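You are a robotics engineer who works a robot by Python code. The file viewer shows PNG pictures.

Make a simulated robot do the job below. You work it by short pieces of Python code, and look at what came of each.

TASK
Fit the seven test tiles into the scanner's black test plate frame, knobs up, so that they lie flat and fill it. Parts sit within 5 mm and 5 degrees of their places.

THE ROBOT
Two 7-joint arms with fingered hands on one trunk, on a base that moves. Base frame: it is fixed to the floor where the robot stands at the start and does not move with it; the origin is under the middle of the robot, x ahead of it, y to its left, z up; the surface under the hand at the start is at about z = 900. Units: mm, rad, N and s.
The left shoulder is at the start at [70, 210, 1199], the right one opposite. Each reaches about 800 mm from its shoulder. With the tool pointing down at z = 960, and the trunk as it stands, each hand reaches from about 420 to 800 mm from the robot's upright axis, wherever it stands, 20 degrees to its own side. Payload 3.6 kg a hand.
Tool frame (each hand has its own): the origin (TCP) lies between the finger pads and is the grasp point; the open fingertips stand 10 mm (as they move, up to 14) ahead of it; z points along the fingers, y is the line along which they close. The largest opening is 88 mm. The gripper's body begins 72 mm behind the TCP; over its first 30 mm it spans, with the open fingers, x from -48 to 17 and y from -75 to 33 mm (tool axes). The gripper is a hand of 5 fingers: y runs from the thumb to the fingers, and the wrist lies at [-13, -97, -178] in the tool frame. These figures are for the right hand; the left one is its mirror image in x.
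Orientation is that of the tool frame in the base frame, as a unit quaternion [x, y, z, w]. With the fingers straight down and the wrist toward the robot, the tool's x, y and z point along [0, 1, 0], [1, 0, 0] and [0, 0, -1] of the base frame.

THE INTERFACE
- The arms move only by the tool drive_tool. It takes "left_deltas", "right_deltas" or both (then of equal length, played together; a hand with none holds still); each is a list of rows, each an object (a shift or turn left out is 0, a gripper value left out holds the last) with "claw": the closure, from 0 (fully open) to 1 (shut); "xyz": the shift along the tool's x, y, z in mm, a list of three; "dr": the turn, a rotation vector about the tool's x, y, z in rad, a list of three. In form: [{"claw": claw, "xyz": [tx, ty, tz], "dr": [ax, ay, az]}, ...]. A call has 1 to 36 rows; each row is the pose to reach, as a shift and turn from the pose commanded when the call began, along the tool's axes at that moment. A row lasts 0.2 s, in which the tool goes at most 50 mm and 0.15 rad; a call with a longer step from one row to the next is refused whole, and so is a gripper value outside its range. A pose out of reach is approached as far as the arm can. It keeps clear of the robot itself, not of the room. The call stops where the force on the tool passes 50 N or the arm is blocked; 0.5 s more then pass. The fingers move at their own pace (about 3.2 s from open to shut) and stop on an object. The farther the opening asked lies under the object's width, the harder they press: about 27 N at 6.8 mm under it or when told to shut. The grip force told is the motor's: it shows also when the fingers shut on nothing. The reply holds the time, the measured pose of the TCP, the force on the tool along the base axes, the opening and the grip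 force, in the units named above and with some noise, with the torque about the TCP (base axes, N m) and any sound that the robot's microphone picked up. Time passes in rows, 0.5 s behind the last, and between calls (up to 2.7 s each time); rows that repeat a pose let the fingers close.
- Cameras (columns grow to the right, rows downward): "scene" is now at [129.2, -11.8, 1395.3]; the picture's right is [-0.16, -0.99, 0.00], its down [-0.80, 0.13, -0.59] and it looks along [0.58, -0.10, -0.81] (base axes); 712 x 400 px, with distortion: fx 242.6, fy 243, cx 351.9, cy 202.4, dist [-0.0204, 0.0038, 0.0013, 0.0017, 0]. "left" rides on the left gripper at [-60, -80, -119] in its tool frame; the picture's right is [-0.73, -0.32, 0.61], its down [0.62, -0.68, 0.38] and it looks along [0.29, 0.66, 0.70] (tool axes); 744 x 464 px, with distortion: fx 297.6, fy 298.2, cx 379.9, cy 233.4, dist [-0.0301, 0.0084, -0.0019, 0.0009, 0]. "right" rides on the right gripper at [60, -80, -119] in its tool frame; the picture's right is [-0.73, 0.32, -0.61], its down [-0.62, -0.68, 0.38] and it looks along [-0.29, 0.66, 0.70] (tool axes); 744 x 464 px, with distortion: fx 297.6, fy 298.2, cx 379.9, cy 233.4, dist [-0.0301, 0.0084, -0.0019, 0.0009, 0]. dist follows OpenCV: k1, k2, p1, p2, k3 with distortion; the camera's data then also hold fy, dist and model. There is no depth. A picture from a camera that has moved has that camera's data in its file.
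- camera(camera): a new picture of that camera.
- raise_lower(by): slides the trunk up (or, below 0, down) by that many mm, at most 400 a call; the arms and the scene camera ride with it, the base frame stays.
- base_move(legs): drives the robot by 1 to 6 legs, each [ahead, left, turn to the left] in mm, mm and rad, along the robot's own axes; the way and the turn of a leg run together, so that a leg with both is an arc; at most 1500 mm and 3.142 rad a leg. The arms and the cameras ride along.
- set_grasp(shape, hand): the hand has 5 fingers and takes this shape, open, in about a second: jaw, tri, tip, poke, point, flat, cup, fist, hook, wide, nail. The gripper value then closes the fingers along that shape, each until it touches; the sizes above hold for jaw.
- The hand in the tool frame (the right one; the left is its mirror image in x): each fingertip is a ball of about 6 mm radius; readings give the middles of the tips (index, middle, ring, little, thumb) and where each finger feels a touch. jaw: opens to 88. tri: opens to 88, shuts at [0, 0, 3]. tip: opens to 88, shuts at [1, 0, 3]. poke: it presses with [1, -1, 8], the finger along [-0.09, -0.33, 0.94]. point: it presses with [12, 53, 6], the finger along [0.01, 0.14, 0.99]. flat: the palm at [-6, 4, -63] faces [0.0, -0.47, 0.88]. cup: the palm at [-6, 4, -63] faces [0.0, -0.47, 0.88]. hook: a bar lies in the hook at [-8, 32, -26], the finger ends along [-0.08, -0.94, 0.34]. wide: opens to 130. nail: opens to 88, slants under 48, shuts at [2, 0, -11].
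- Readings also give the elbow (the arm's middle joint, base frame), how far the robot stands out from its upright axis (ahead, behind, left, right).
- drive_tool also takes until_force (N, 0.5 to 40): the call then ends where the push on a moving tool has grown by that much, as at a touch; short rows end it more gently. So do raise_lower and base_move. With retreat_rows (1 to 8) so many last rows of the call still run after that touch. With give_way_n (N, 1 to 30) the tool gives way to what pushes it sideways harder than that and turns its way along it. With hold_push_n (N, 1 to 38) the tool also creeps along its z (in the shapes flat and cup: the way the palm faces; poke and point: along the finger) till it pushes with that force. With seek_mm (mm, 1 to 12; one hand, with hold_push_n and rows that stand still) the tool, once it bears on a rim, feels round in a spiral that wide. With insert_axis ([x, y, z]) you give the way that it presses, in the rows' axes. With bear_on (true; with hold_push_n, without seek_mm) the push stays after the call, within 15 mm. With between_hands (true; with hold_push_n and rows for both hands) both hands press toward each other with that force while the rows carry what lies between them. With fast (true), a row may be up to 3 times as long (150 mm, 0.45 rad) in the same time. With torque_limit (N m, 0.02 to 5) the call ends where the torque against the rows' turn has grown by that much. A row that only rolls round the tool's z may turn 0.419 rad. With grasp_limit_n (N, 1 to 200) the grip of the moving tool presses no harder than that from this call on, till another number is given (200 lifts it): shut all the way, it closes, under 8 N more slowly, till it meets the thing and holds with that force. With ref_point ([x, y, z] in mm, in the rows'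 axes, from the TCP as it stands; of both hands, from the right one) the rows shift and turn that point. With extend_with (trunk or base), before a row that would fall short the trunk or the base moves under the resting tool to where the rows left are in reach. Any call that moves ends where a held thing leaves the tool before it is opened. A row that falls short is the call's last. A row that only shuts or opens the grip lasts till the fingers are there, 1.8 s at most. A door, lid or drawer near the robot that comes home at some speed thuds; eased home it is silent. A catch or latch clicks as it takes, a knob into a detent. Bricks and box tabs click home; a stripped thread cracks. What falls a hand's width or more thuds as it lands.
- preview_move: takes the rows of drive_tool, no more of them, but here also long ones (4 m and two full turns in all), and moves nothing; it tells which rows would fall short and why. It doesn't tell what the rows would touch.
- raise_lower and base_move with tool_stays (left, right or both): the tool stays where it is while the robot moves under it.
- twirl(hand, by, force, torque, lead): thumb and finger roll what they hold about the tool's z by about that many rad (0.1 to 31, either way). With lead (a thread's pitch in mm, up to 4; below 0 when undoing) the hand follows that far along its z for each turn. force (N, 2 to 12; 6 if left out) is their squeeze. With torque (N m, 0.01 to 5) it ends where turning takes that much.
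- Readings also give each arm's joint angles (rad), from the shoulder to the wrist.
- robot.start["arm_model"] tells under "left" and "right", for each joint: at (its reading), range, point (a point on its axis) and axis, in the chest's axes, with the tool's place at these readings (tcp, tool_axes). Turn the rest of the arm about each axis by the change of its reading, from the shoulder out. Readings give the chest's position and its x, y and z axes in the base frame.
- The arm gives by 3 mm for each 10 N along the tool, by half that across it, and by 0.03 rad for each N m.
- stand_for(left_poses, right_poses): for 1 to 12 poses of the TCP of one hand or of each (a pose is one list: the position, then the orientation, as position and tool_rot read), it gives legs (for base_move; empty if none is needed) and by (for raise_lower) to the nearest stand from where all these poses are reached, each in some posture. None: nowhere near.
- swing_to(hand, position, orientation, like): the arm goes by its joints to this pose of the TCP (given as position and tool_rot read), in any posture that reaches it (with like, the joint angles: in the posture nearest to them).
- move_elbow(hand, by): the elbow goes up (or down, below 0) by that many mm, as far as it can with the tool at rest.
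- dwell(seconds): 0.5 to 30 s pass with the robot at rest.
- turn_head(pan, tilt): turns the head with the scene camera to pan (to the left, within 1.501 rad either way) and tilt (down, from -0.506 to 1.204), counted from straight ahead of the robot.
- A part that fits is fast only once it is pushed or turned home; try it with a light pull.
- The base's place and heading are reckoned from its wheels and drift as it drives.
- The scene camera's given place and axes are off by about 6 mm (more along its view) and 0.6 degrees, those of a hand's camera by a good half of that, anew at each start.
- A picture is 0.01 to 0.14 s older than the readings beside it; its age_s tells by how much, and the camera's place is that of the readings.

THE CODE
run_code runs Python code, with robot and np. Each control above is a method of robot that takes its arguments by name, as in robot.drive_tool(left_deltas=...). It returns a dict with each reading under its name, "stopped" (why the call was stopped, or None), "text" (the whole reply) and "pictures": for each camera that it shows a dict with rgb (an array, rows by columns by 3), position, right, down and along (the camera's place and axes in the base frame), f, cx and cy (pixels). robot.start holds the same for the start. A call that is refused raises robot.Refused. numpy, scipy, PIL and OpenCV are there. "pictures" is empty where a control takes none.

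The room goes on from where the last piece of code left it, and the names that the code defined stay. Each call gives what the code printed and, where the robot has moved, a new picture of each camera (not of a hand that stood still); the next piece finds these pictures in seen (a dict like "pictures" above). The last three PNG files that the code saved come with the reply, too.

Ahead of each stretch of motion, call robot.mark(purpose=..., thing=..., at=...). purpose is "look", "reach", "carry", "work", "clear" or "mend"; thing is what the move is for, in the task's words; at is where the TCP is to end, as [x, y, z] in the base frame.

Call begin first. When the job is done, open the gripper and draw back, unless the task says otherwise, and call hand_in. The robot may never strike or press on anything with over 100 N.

Request:
begin()

```text
The code runs in /workdir/runs/start0.
time: 0.0
left_position: [470.7, 320.5, 1159.1]
left_tool_rot: [0.707, 0.708, -0.001, 0.0]
left_contact_force: [-1.1, 0.4, 0.6]
left_torque: [-0.01, 0.0, -0.01]
left_grip_width: 87.6
left_grip_force: 0.1
left_shape: jaw
left_fingertips: [[-3.8, 48.7, 1.9], [9.3, 49.7, 3.5], [23.5, 50.2, 0.4], [36.3, 47.9, -16.0], [0.2, -50.1, 1.7]]
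left_joint angles: [2.005, 1.356, -1.571, 2.082, 1.428, -1.412, 0.738]
left_elbow: [152.5, 501.9, 1237.0]
right_position: [543.7, -165.7, 1148.1]
right_tool_rot: [0.708, 0.706, -0.001, -0.001]
right_contact_force: [0.8, 0.2, -0.2]
right_torque: [0.03, -0.01, 0.0]
right_grip_width: 87.8
right_grip_force: 0.0
right_shape: jaw
right_fingertips: [[4.7, 48.9, 2.5], [-8.6, 50.1, 3.0], [-23.0, 48.7, 0.0], [-36.1, 48.2, -16.0], [0.2, -50.5, 1.1]]
right_joint angles: [1.913, 0.831, -1.583, 1.892, 1.297, -1.412, 1.084]
right_elbow: [285.6, -416.6, 1277.6]
trunk travel left (down, up): [-734.0, 206.0]
robot x, y, heading: [1.1, -0.5, 0.001]
stands out: [608.0, 267.0, 570.0, 480.0]
chest position: [2.6, 0.4, 1199.1]
chest axes: [[1.0, 0.0, -0.0025], [0.0, 1.0, -0.0005], [0.0025, 0.0005, 1.0]]
head pan, tilt: [-0.164, 0.941]
at 0 s; pictures: scene, right, left
```

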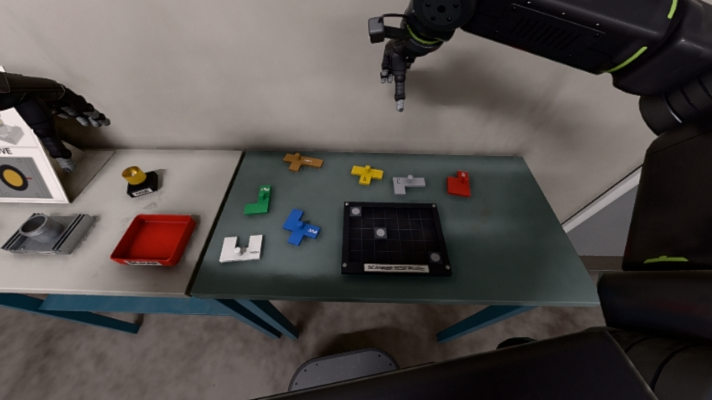

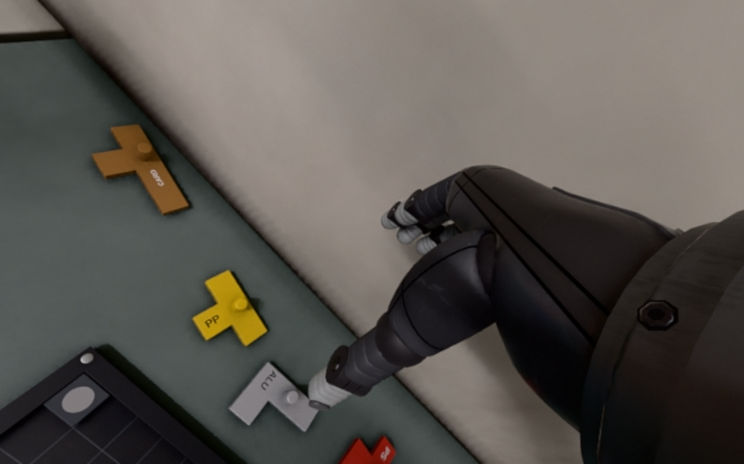

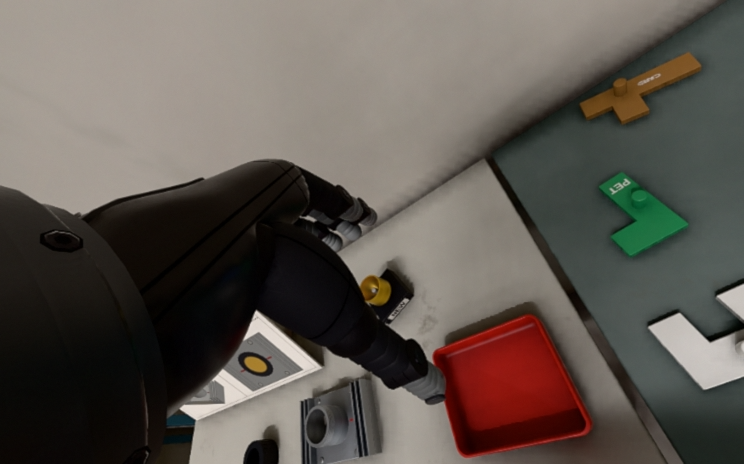

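```python
import cv2, os, json
from PIL import Image
print(robot.start.keys())
P=robot.start['pictures']
for k,v in P.items():
    print(k,{a:(b if a!='rgb' else b.shape) for a,b in v.items()})
print(robot.start['arm_model'])
def save(name,img,s=1):
    img=np.asarray(img)
    if s!=1: img=cv2.resize(img,None,fx=s,fy=s,interpolation=cv2.INTER_CUBIC)
    Image.fromarray(np.clip(img,0,255).astype(np.uint8)).save(name)
save('a.png',P['scene']['rgb'][135:295,205:495],5)
```

```text
dict_keys(['stopped', 'text', 'time', 'left_position', 'left_tool_rot', 'left_contact_force', 'left_torque', 'left_grip_width', 'left_grip_force', 'left_shape', 'left_fingertips', 'left_joint angles', 'left_elbow', 'right_position', 'right_tool_rot', 'right_contact_force', 'right_torque', 'right_grip_width', 'right_grip_force', 'right_shape', 'right_fingertips', 'right_joint angles', 'right_elbow', 'trunk travel left (down, up)', 'robot x, y, heading', 'stands out', 'chest position', 'chest axes', 'head pan, tilt', 'pictures', 'arm_model'])
scene {'position': array([ 129.2,  -11.8, 1395.3]), 'right': array([-1.642e-01, -9.864e-01,  9.000e-04]), 'down': array([-0.7981,  0.1323, -0.5878]), 'along': array([ 0.5797, -0.0972, -0.809 ]), 'f': 242.6, 'cx': 351.9, 'cy': 202.4, 'fy': 243.0, 'dist': array([-0.0204,  0.0038,  0.0013,  0.0017,  0.    ]), 'model': 'radial', 'age_s': 0.092, 'rgb': (400, 712, 3)}
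right {'position': array([ 464.9, -104.1, 1267.9]), 'right': array([ 0.3224, -0.7264,  0.607 ]), 'down': array([-0.6821, -0.6229, -0.3831]), 'along': array([ 0.6564, -0.2905, -0.6963]), 'f': 297.6, 'cx': 379.9, 'cy': 233.4, 'fy': 298.2, 'dist': array([-0.0301,  0.0084, -0.0019,  0.0009,  0.    ]), 'model': 'radial', 'age_s': 0.099, 'rgb': (464, 744, 3)}
left {'position': array([ 390.2,  259.8, 1276.7]), 'right': array([-0.3226, -0.7274, -0.6057]), 'down': array([-0.6816,  0.6226, -0.3846]), 'along': array([ 0.6569,  0.2887, -0.6965]), 'f': 297.6, 'cx': 379.9, 'cy': 233.4, 'fy': 298.2, 'dist': array([-0.0301,  0.0084, -0.0019,  0.0009,  0.    ]), 'model': 'radial', 'age_s': 0.088, 'rgb': (464, 744, 3)}
{'left': {'at': [2.00469, 1.35577, -1.57027, 2.08253, 1.42803, -1.41249, 0.73862], 'range': [[-1.15192, 2.96706], [-0.40143, 2.56563], [-2.56563, 2.56563], [0.03491, 2.51327], [-2.86234, 2.86234], [-1.41372, 1.41372], [-3.00197, 3.00197]], 'point': [[67.0, 141.7, 0.4], [67.0, 209.7, 0.4], [84.8, 299.6, 8.8], [152.1, 503.1, 40.3], [232.7, 462.9, 77.9], [366.8, 331.3, 140.5], [400.1, 331.4, 96.7]], 'axis': [[0.0, -1.0, -0.0005], [-0.4226, -0.0005, 0.9063], [-0.1933, -0.9769, -0.0907], [0.4231, 0.0004, -0.9061], [-0.6771, 0.6646, -0.3159], [-0.5358, -0.7395, -0.4074], [-0.6049, -0.0005, 0.7963]], 'slides': [False, False, False, False, False, False, False], 'tcp': [464.4, 318.8, -37.0], 'tool_axes': [[-0.0004, 1.0, 0.0003], [1.0, 0.0004, 0.0038], [0.0038, 0.0003, -1.0]]}, 'right': {'at': [1.91253, 0.83095, -1.58354, 1.89176, 1.29748, -1.41249, 1.08472], 'range': [[-1.15192, 2.96706], [-0.40143, 2.56563], [-2.56563, 2.56563], [0.03491, 2.51327], [-2.86234, 2.86234], [-1.41372, 1.41372], [-3.00197, 3.00197]], 'point': [[67.0, -143.0, 0.2], [67.0, -210.9, 0.2], [125.4, -278.9, 21.1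], [282.1, -417.9, 76.8], [349.2, -350.8, 99.6], [441.0, -178.0, 130.1], [474.3, -178.0, 86.3]], 'axis': [[0.0, -1.0, -0.0005], [0.3375, 0.0005, -0.9413], [0.6347, -0.7387, 0.2272], [-0.3286, 0.0081, 0.9444], [0.4636, 0.8726, 0.1538], [0.7037, -0.468, 0.5346], [0.6048, -0.0003, -0.7963]], 'slides': [False, False, False, False, False, False, False], 'tcp': [538.6, -165.4, -47.4], 'tool_axes': [[0.0009, 1.0, 0.0003], [1.0, -0.0009, 0.0038], [0.0038, 0.0003, -1.0]]}}
at 0 s; pictures: a.png
```

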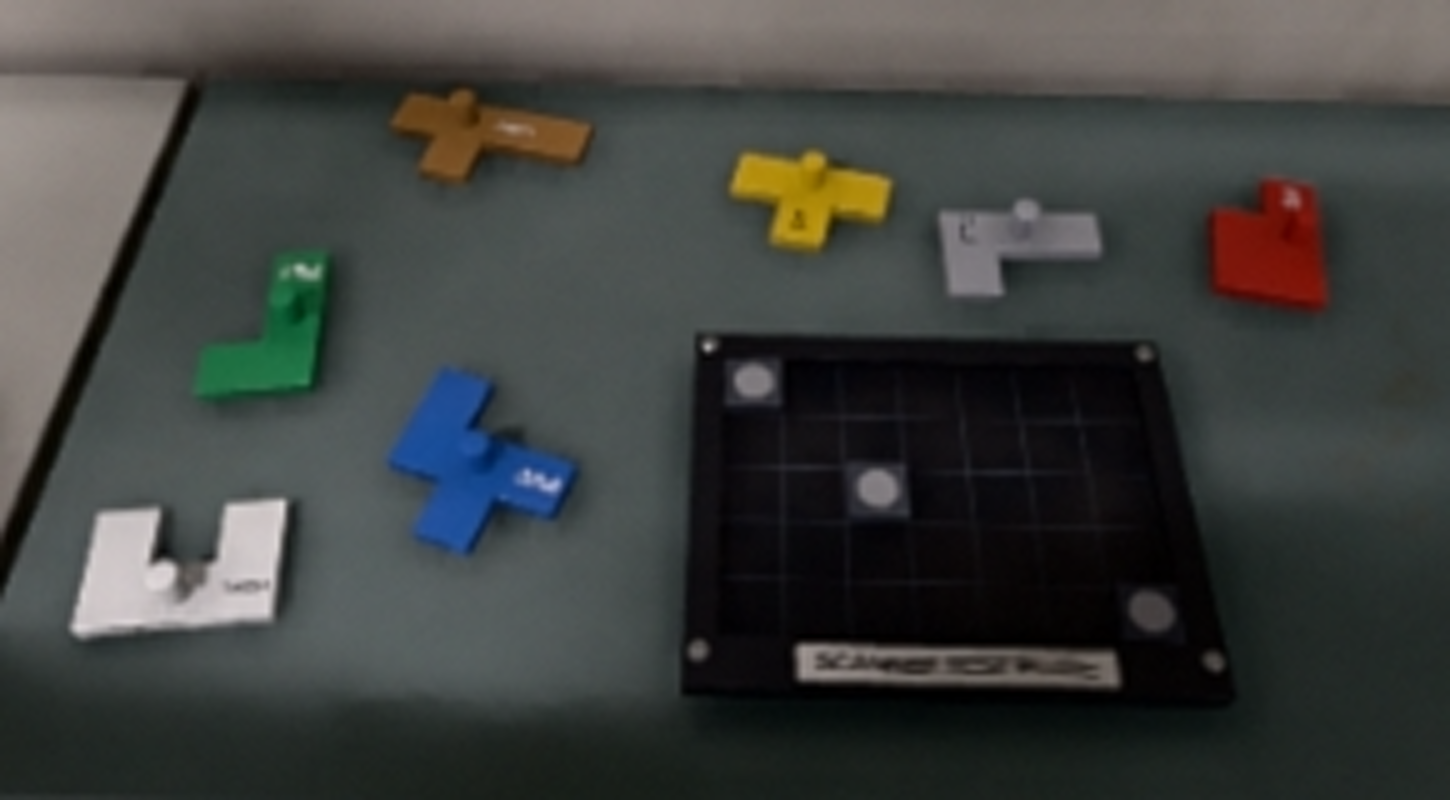

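```python
from scipy.spatial.transform import Rotation as Rot
from scipy.optimize import least_squares
def camR(c):
    R=np.array([c['right'],c['down'],c['along']],float)
    u,s,vt=np.linalg.svd(R); return u@vt
def proj(c,X):
    X=np.asarray(X,float); sh=X.shape[:-1]
    p=(X.reshape(-1,3)-c['position'])@camR(c).T
    x=p[:,0]/p[:,2]; y=p[:,1]/p[:,2]
    k1,k2,p1,p2,k3=c['dist']; r2=x*x+y*y
    f=1+k1*r2+k2*r2**2+k3*r2**3
    xd=x*f+2*p1*x*y+p2*(r2+2*x*x); yd=y*f+p1*(r2+2*y*y)+2*p2*x*y
    uv=np.stack([c['f']*xd+c['cx'],c['fy']*yd+c['cy']],-1)
    uv[p[:,2]<=1]=-1e4
    return uv.reshape(sh+(2,))
def ray(c,uv):
    uv=np.asarray(uv,float).reshape(-1,1,2)
    K=np.array([[c['f'],0,c['cx']],[0,c['fy'],c['cy']],[0,0,1]])
    n=cv2.undistortPointsIter(uv,K,np.array(c['dist']),None,None,(3,50,1e-9)).reshape(-1,2)
    d=np.c_[n,np.ones(len(n))]@camR(c)
    return d/np.linalg.norm(d,axis=1,keepdims=True)
def back(c,uv,z):
    d=ray(c,uv); t=(z-c['position'][2])/d[:,2]
    return c['position']+d*t[:,None]
def top(c,z,x0,x1,y0,y1,s=3,img=None):
    # picture: up = +x, left = +y
    xs=x1-np.arange(int((x1-x0)*s))/s; ys=y1-np.arange(int((y1-y0)*s))/s
    X,Y=np.meshgrid(xs,ys,indexing='ij')
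    uv=proj(c,np.stack([X,Y,np.full_like(X,z)],-1)).astype(np.float32)
    return cv2.remap((c['rgb'] if img is None else img).astype(np.float32),uv[...,0],uv[...,1],cv2.INTER_CUBIC)
def shot(cam,n=6):
    cs=[robot.camera(camera=cam)['pictures'][cam] for i in range(n)]
    c=dict(cs[-1]); c['rgb']=np.mean([k['rgb'].astype(np.float32) for k in cs],0)
    for a in ['position','right','down','along']: c[a]=np.mean([k[a] for k in cs],0)
    return c
def gam(im,g=0.6): return 255*(np.clip(im,0,255)/255)**g
S0=shot('scene',8); R0=shot('right',8); L0=shot('left',8)
for c in (S0,R0,L0): print(c['position'],c['along'])
save('a.png',gam(top(S0,906,330,720,-330,260,2.5)))
save('b.png',gam(top(R0,906,330,720,-330,260,2.5)))
save('c.png',gam(top(L0,906,330,720,-330,260,2.5)))
r=robot.camera(camera='scene'); print(r['text'])
```

```text
[ 129.2  -11.8 1395.3] [ 0.5797 -0.0972 -0.809 ]
[ 464.9 -104.1 1267.9] [ 0.6564 -0.2905 -0.6963]
[ 390.2  259.8 1276.7] [ 0.6569  0.2887 -0.6965]
taken
at 0 s; pictures: a.png, b.png, c.png
```

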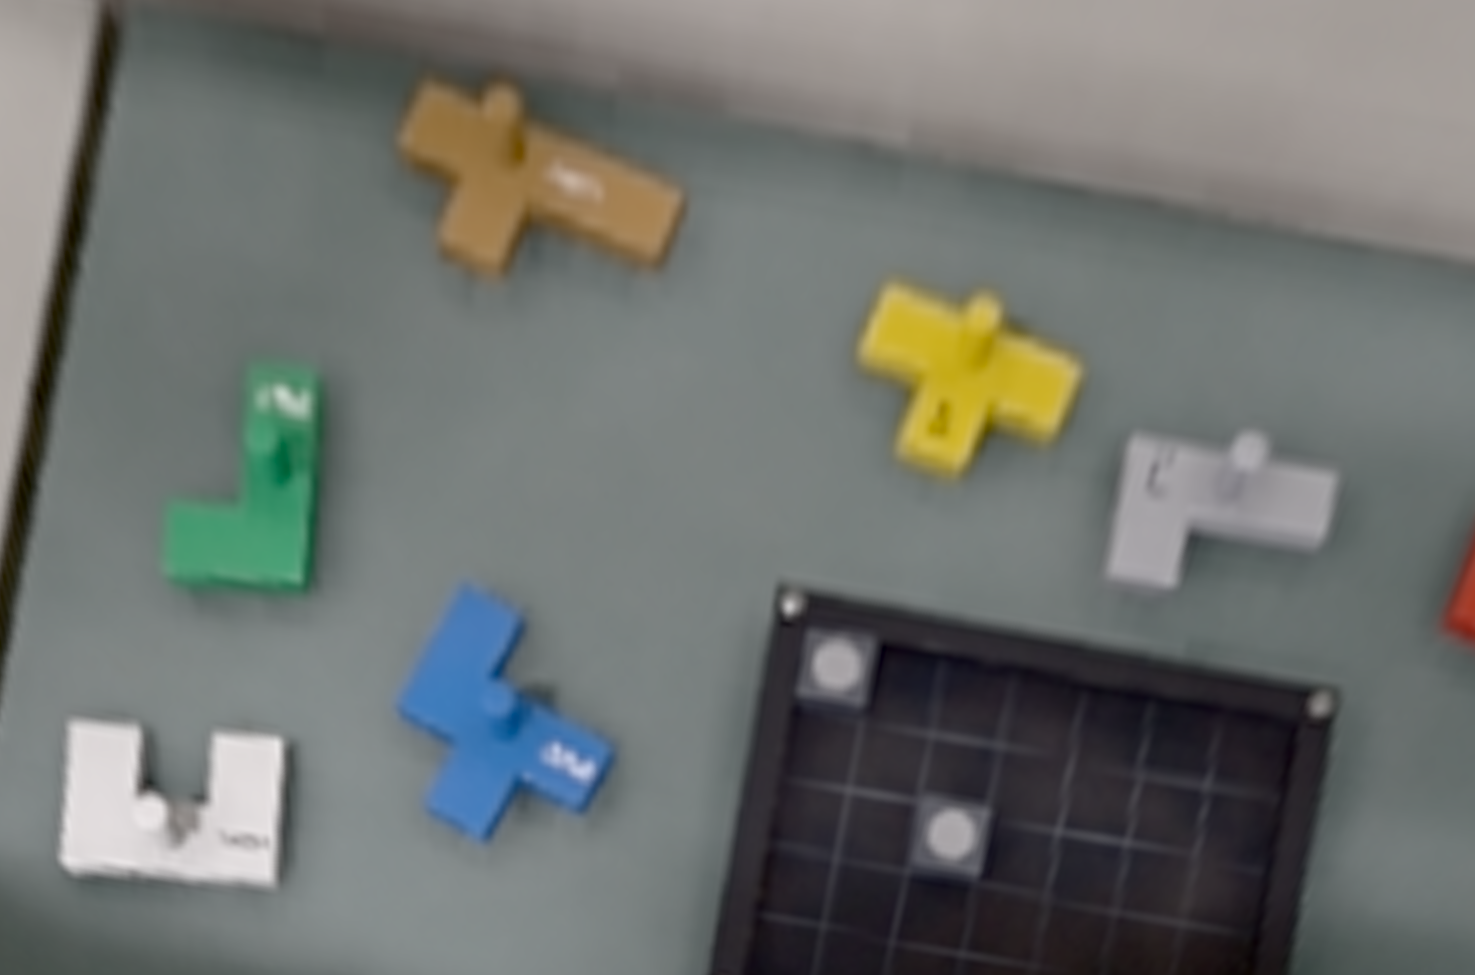

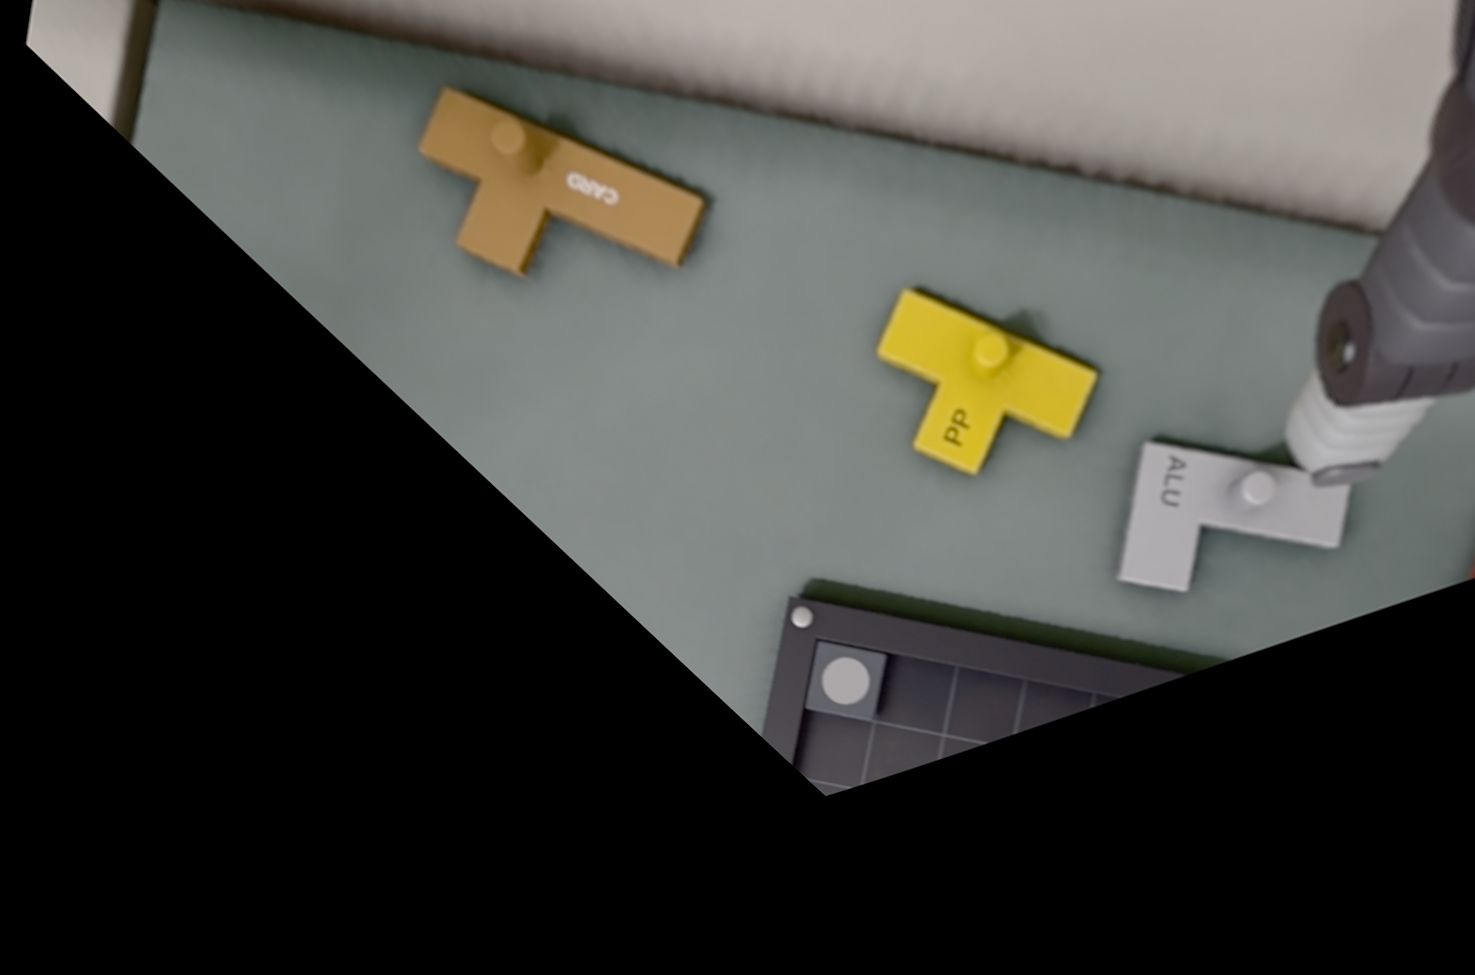

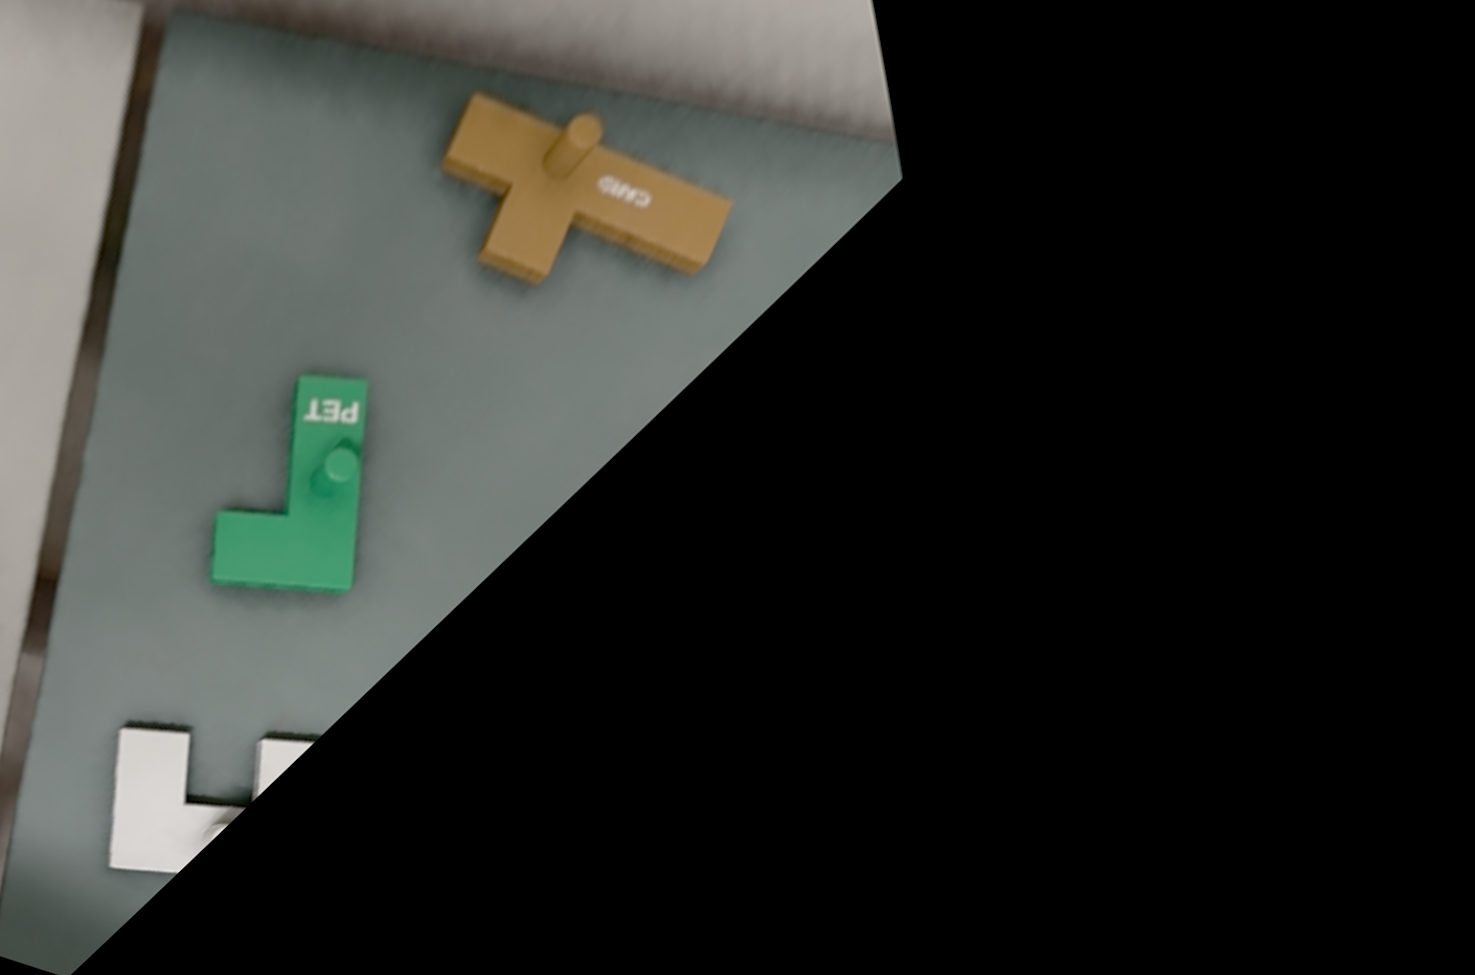

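```python
shapes={'brown':["XKXX",".X.."],'yellow':["XKX",".X."],'grey':["XKX","X.."],'red':[".X","XK","XX"],'green':[".X",".K","XX"],'blue':["X..","XKX",".X."],'white':["X.X","XKX"]}
def cells(s):
    k=[(r,c) for r,l in enumerate(s) for c,ch in enumerate(l) if ch=='K'][0]
    return [(r-k[0],c-k[1]) for r,l in enumerate(s) for c,ch in enumerate(l) if ch!='.']
def rotc(cs,k): # ccw seen from above
    for i in range(k%4): cs=[(-c,r) for r,c in cs]
    return cs
blocked={(0,0),(2,2),(4,6)}
free={(r,c) for r in range(5) for c in range(7)}-blocked
sols=[]
def solve(fr,left,cur):
    if not left: sols.append(dict(cur)); return
    t=min(fr)
    for n in left:
        for k in range(4):
            cs=rotc(cells(shapes[n]),k); m=min(cs); o=(t[0]-m[0],t[1]-m[1])
            pl={(r+o[0],c+o[1]) for r,c in cs}
            if pl<=fr: solve(fr-pl,[x for x in left if x!=n],cur+[(n,(k,o))])
solve(free,list(shapes),[])
let={'brown':'B','yellow':'Y','grey':'A','red':'R','green':'G','blue':'F','white':'W'}
for s in sols:
    g=[['#']*7 for i in range(5)]
    for n,(k,o) in s.items():
        for r,c in rotc(cells(shapes[n]),k): g[r+o[0]][c+o[1]]=let[n].lower()
        g[o[0]][o[1]]=let[n]
    print(s); print('\n'.join(' '.join(l) for l in g))
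save('a.png',gam(top(S0,912,240,720,-450,270,2),0.5))
save('b.png',gam(S0['rgb']),2)
```

```text
{'green': (2, (1, 1)), 'yellow': (3, (1, 3)), 'white': (2, (0, 5)), 'grey': (1, (2, 0)), 'blue': (2, (2, 5)), 'brown': (2, (4, 2)), 'red': (1, (3, 4))}
# g g y w W w
a G y Y w f w
A g # y f F f
a a b r R r f
b b B b r r #
at 0 s; pictures: a.png, b.png
```

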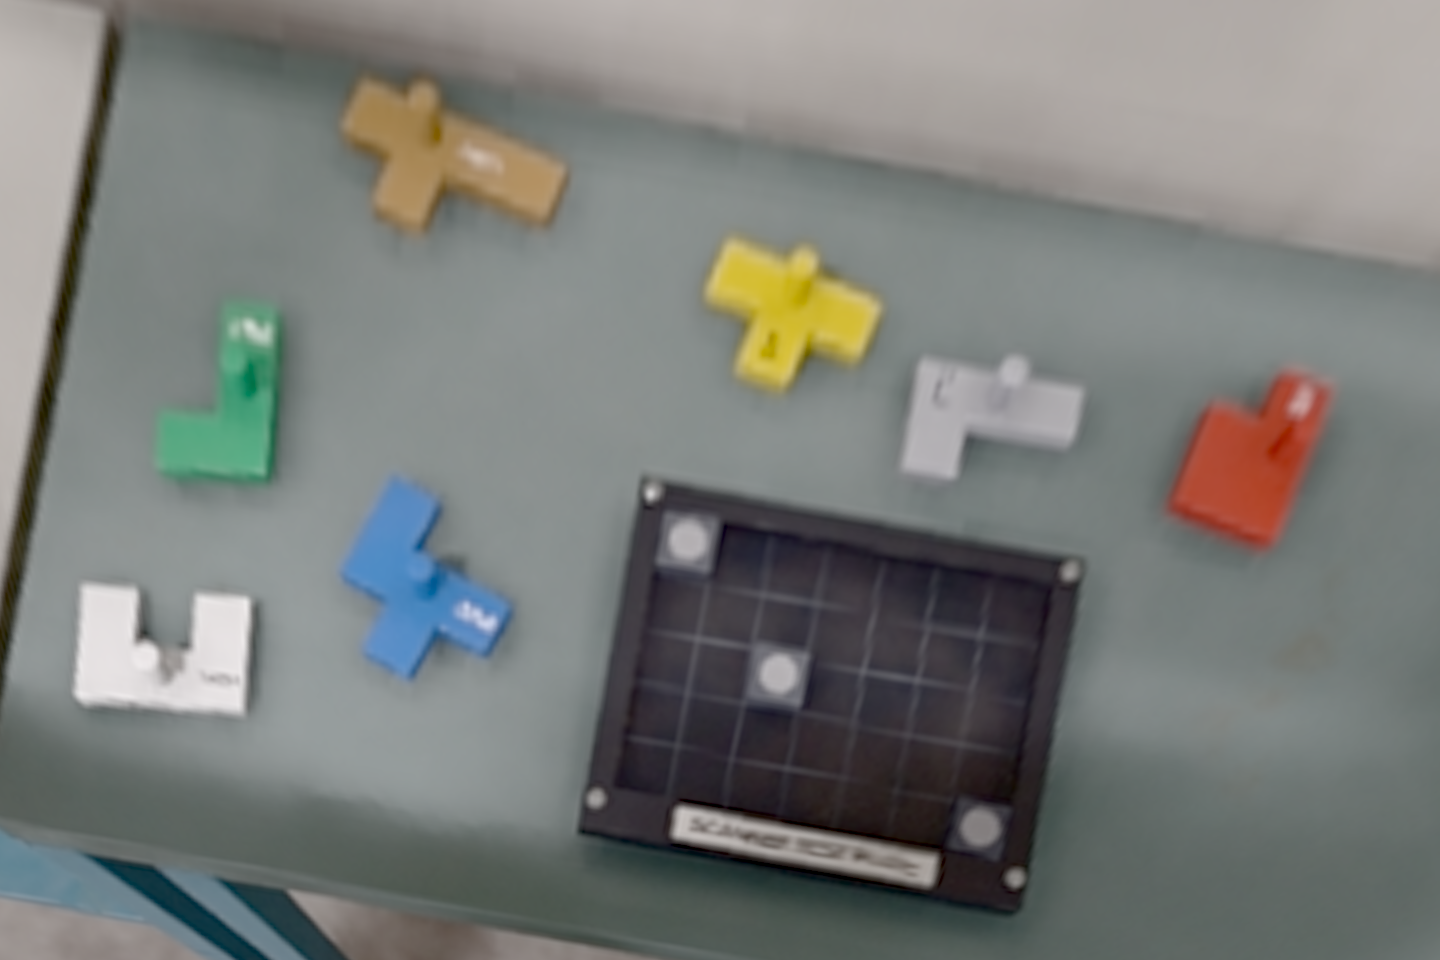

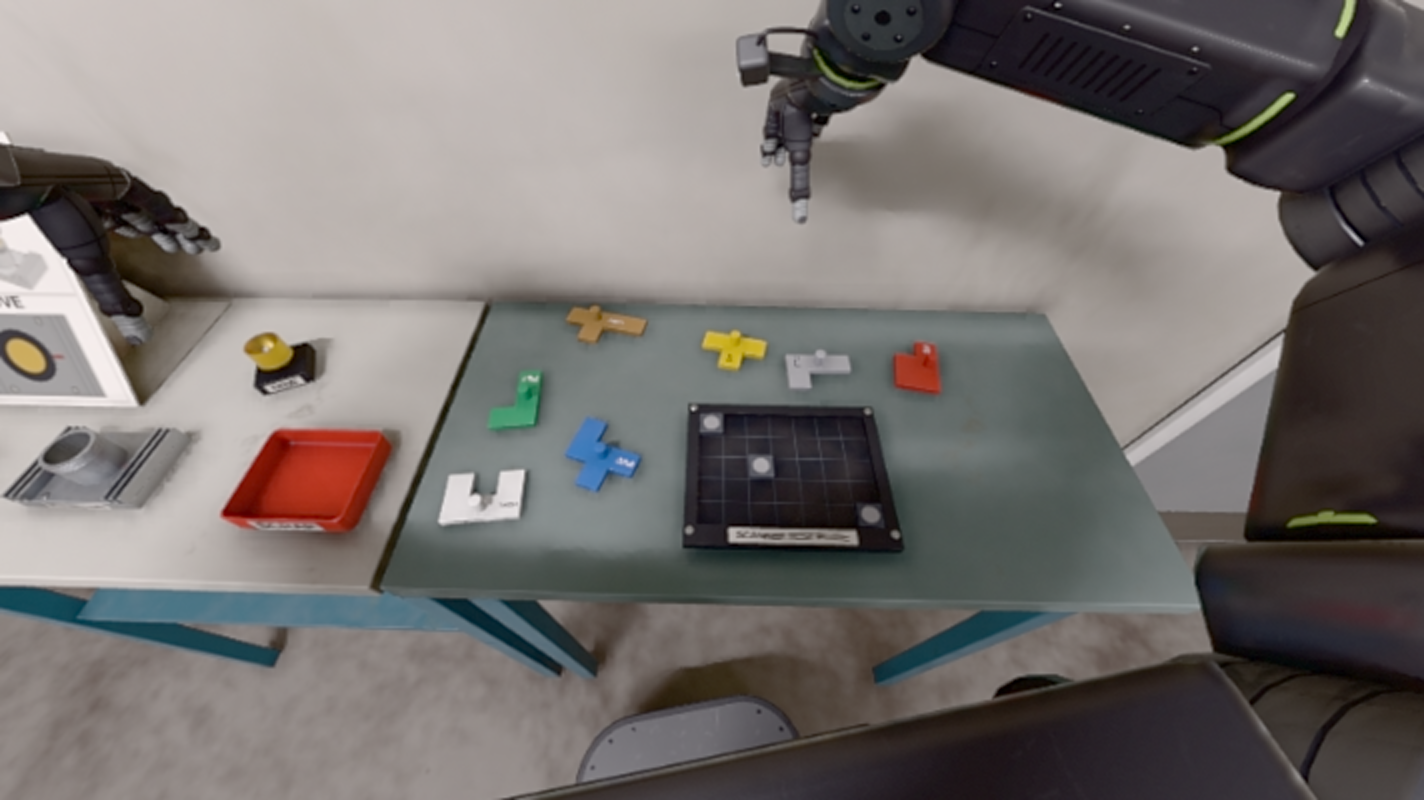

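```python
import time
print(os.cpu_count())
AM=robot.start['arm_model']
def rotv(a,t):
    a=np.asarray(a,float); a=a/np.linalg.norm(a)
    K=np.array([[0,-a[2],a[1]],[a[2],0,-a[0]],[-a[1],a[0],0]])
    return np.eye(3)+np.sin(t)*K+(1-np.cos(t))*K@K
_M={}
for h in AM:
    m=AM[h]; ax=np.array(m['axis'],float); ax/=np.linalg.norm(ax,axis=1,keepdims=True)
    Ks=[np.array([[0,-a[2],a[1]],[a[2],0,-a[0]],[-a[1],a[0],0]]) for a in ax]
    u,s,vt=np.linalg.svd(np.array(m['tool_axes']).T)
    _M[h]=dict(at=np.array(m['at']),rg=np.array(m['range']),pt=np.array(m['point'],float),ax=ax,K=Ks,K2=[k@k for k in Ks],tcp=np.array(m['tcp']),R=u@vt)
def fk(h,q):
    m=_M[h]; R=np.eye(3); t=np.zeros(3); pts=[];axs=[]
    for i in range(7):
        pts.append(R@m['pt'][i]+t); axs.append(R@m['ax'][i])
        d=q[i]-m['at'][i]; Ri=np.eye(3)+np.sin(d)*m['K'][i]+(1-np.cos(d))*m['K2'][i]
        t=t+R@(m['pt'][i]-Ri@m['pt'][i]); R=R@Ri
    return R@m['tcp']+t,R@m['R'],np.array(pts),np.array(axs)
RD=np.array([[0,1,0],[1,0,0],[0,0,-1.]]).T
def Rz(a): return rotv([0,0,1],a)
def Rtool(yawdeg): return Rz(np.radians(yawdeg))@RD
def ik(h,p,R,q0,it=60,marg=0.03):
    m=_M[h]; q=np.array(q0,float); lo=m['rg'][:,0]+marg; hi=m['rg'][:,1]-marg; q=np.clip(q,lo,hi)
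    for k in range(it):
        pp,RR,pts,axs=fk(h,q)
        e=np.r_[(p-pp)/300,cv2.Rodrigues(R@RR.T)[0].ravel()]
        if np.linalg.norm(e)<1e-3: return q,True
        J=np.r_[np.cross(axs,pp-pts).T/300,axs.T]
        fr=np.ones(7,bool)
        for _ in range(3):
            Jf=J*fr; dq=Jf.T@np.linalg.solve(Jf@Jf.T+1e-3*np.eye(6),e)
            bad=((q<=lo+1e-9)&(dq<0))|((q>=hi-1e-9)&(dq>0))
            if not bad.any(): break
            fr&=~bad
        n=np.abs(dq).max()
        if n<1e-4: break
        q=np.clip(q+dq*min(1,0.3/n),lo,hi)
    return q,False
save('a.png',gam(S0['rgb'][130:330,480:680],0.5),5)
print(back(S0,[[590,270],[620,270],[590,256],[620,256]],0))
print(back(S0,[[246,151],[522,156],[598,305],[192,294]],905))
t=time.time(); print(ik('right',np.array([400,-150,930-1300]),Rtool(0),_M['right']['at'])); print(time.time()-t)
```

```text
2
[[  405.66471911 -1502.39875117     0.        ]
 [  375.09443478 -1682.95056237     0.        ]
 [  485.09696924 -1568.15004735     0.        ]
 [  453.58587257 -1755.53747751     0.        ]]
[[ 718.48540362  209.30367739  905.        ]
 [ 565.28307523 -589.75527465  905.        ]
 [ 161.72182684 -499.9230129   905.        ]
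 [ 312.1078413   278.67406002  905.        ]]
(array([ 1.2746319 ,  0.87229056, -2.00974955,  2.25925704,  0.288356  ,
       -1.27061129,  1.77095853]), True)
0.00976705551147461
at 0 s; pictures: a.png
```

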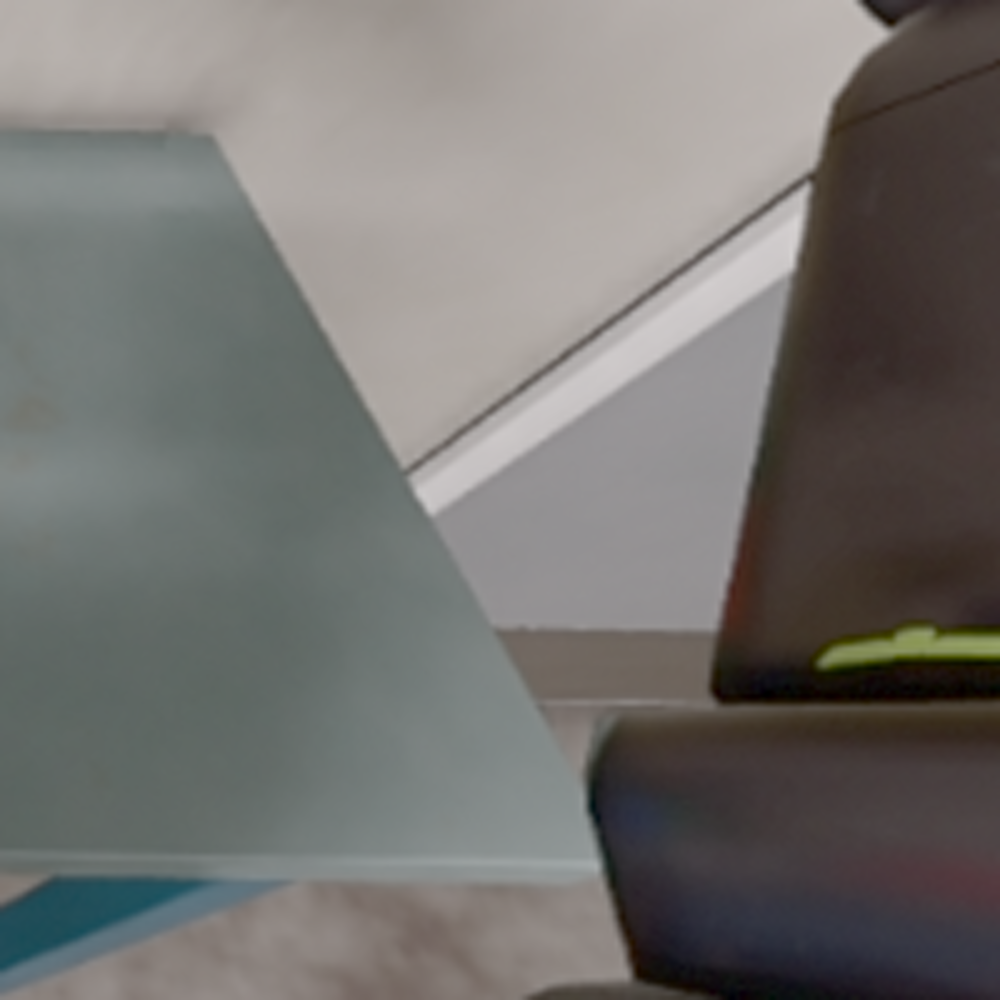

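```python
picks={'brown':(652,47),'yellow':(573,-133),'grey':(520,-238),'red':(496,-372),'green':(527,137),'blue':(428,52),'white':(383,180)}
th=np.radians(-10.5); c00=np.array([447,-79.])
def cellxy(r,c): return c00+Rz(th)[:2,:2]@np.array([-r*29.,-c*29.])
SOL=sols[0]
places={n:cellxy(*o) for n,(k,o) in SOL.items()}
print(places)
def yawrange(h,xy,cz,bx=0,by=0,z=932):
    p=np.array([xy[0]-bx,xy[1]-by,z-cz]); 
    sh=np.array([67,210 if h=='left' else -210]); y0=int(round(np.degrees(np.arctan2(p[1]-sh[1],p[0]-sh[0]))/10)*10)+(30 if h=='right' else -30)
    q,ok=ik(h,p,Rtool(y0),[1.2,0.8,-1.6,1.8,0.5,-1,1.5],150)
    if not ok: return None
    out=[]
    for sg in (-1,1):
        qq=q.copy(); y=y0
        while abs(y-y0)<300:
            q2,ok=ik(h,p,Rtool(y+sg*10),qq,100)
            if not ok: break
            qq=q2; y+=sg*10
        out.append(y)
    return out
for cz in (1199,1300,1400):
    print('cz',cz)
    for n in picks:
        print(n,'R',yawrange('right',picks[n],cz),yawrange('right',places[n],cz),' L',yawrange('left',picks[n],cz),yawrange('left',places[n],cz))
```

```text
{'green': array([ 413.20077744, -102.22956208]), 'yellow': array([ 402.63111696, -159.25834672]), 'white': array([ 420.5758488, -221.5719616]), 'grey': array([389.97121536, -68.43033952]), 'blue': array([ 363.54706416, -211.00230112]), 'brown': array([ 322.37277024, -114.88946368]), 'red': array([ 340.31750208, -177.20307856])}
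cz 1199
brown R [-40, 70] None  L [-80, 60] [-200, 10]
yellow R [-80, 120] [-70, 230]  L [-100, 30] [-160, 10]
grey R [-90, 130] [-80, 240]  L [-90, -20] [-190, 50]
red R [-80, 110] None  L None [-170, -10]
green R [-30, 120] [-80, 230]  L [-130, 90] [-170, 40]
blue R [-60, 170] None  L [-190, 100] [-150, -10]
white R [0, 160] [-90, 170]  L [-240, -30] [-130, -10]
cz 1300
brown R [-20, 50] [10, 300]  L [-70, 50] [-200, 0]
yellow R [-90, 120] [-60, 240]  L [-80, 20] [-160, 10]
grey R [-110, 130] [-50, 250]  L [-70, -30] [-190, 40]
red R [-120, 110] [0, 280]  L None [-170, -10]
green R [-20, 110] [-60, 240]  L [-140, 100] [-170, 30]
blue R [-60, 180] [-20, 260]  L [-230, 70] [-150, -10]
white R [0, 150] [-70, 230]  L [-250, 30] [-120, -10]
cz 1400
brown R None [-60, 290]  L None [-190, 20]
yellow R [-90, 90] [-60, 340]  L None [-130, 10]
grey R [-120, 120] [-50, 350]  L None [-180, 40]
red R [-140, 100] [-60, 280]  L None [-150, 0]
green R [-10, 80] [-60, 350]  L [-120, 100] [-150, 30]
blue R [-60, 160] [-30, 290]  L [-350, 70] [-130, 0]
white R [0, 130] [-80, 330]  L [-330, 50] [-100, -10]
at 0 s; pictures: none, as the robot has not moved
```

```python
print(r.keys())
def zoom(c,u0,u1,v0,v1,s=8,g=0.6):
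    im=gam(c['rgb'][v0:v1,u0:u1].astype(np.float32),g)
    return cv2.resize(im,None,fx=s,fy=s,interpolation=cv2.INTER_CUBIC)
save('a.png',zoom(L0,570,710,40,140,10))
save('b.png',zoom(R0,80,200,115,225,10))
save('c.png',zoom(R0,0,330,260,464,4))
```

```text
Traceback (most recent call last):
  File "code6", line 2, in <module>
    print(r.keys())
          ^^^^^^
AttributeError: 'int' object has no attribute 'keys'
at 0 s; pictures: none, as the robot has not moved
```

```python
rr=robot.camera(camera='right'); print(rr.keys())
def zoom(c,u0,u1,v0,v1,s=8,g=0.6):
    im=gam(c['rgb'][v0:v1,u0:u1].astype(np.float32),g)
    return cv2.resize(im,None,fx=s,fy=s,interpolation=cv2.INTER_CUBIC)
save('a.png',zoom(L0,570,710,40,140,10))
save('b.png',zoom(R0,80,200,115,225,10))
save('c.png',zoom(R0,0,330,260,464,4))
```

```text
dict_keys(['stopped', 'text', 'taken', 'pictures'])
at 0 s; pictures: a.png, b.png, c.png
```

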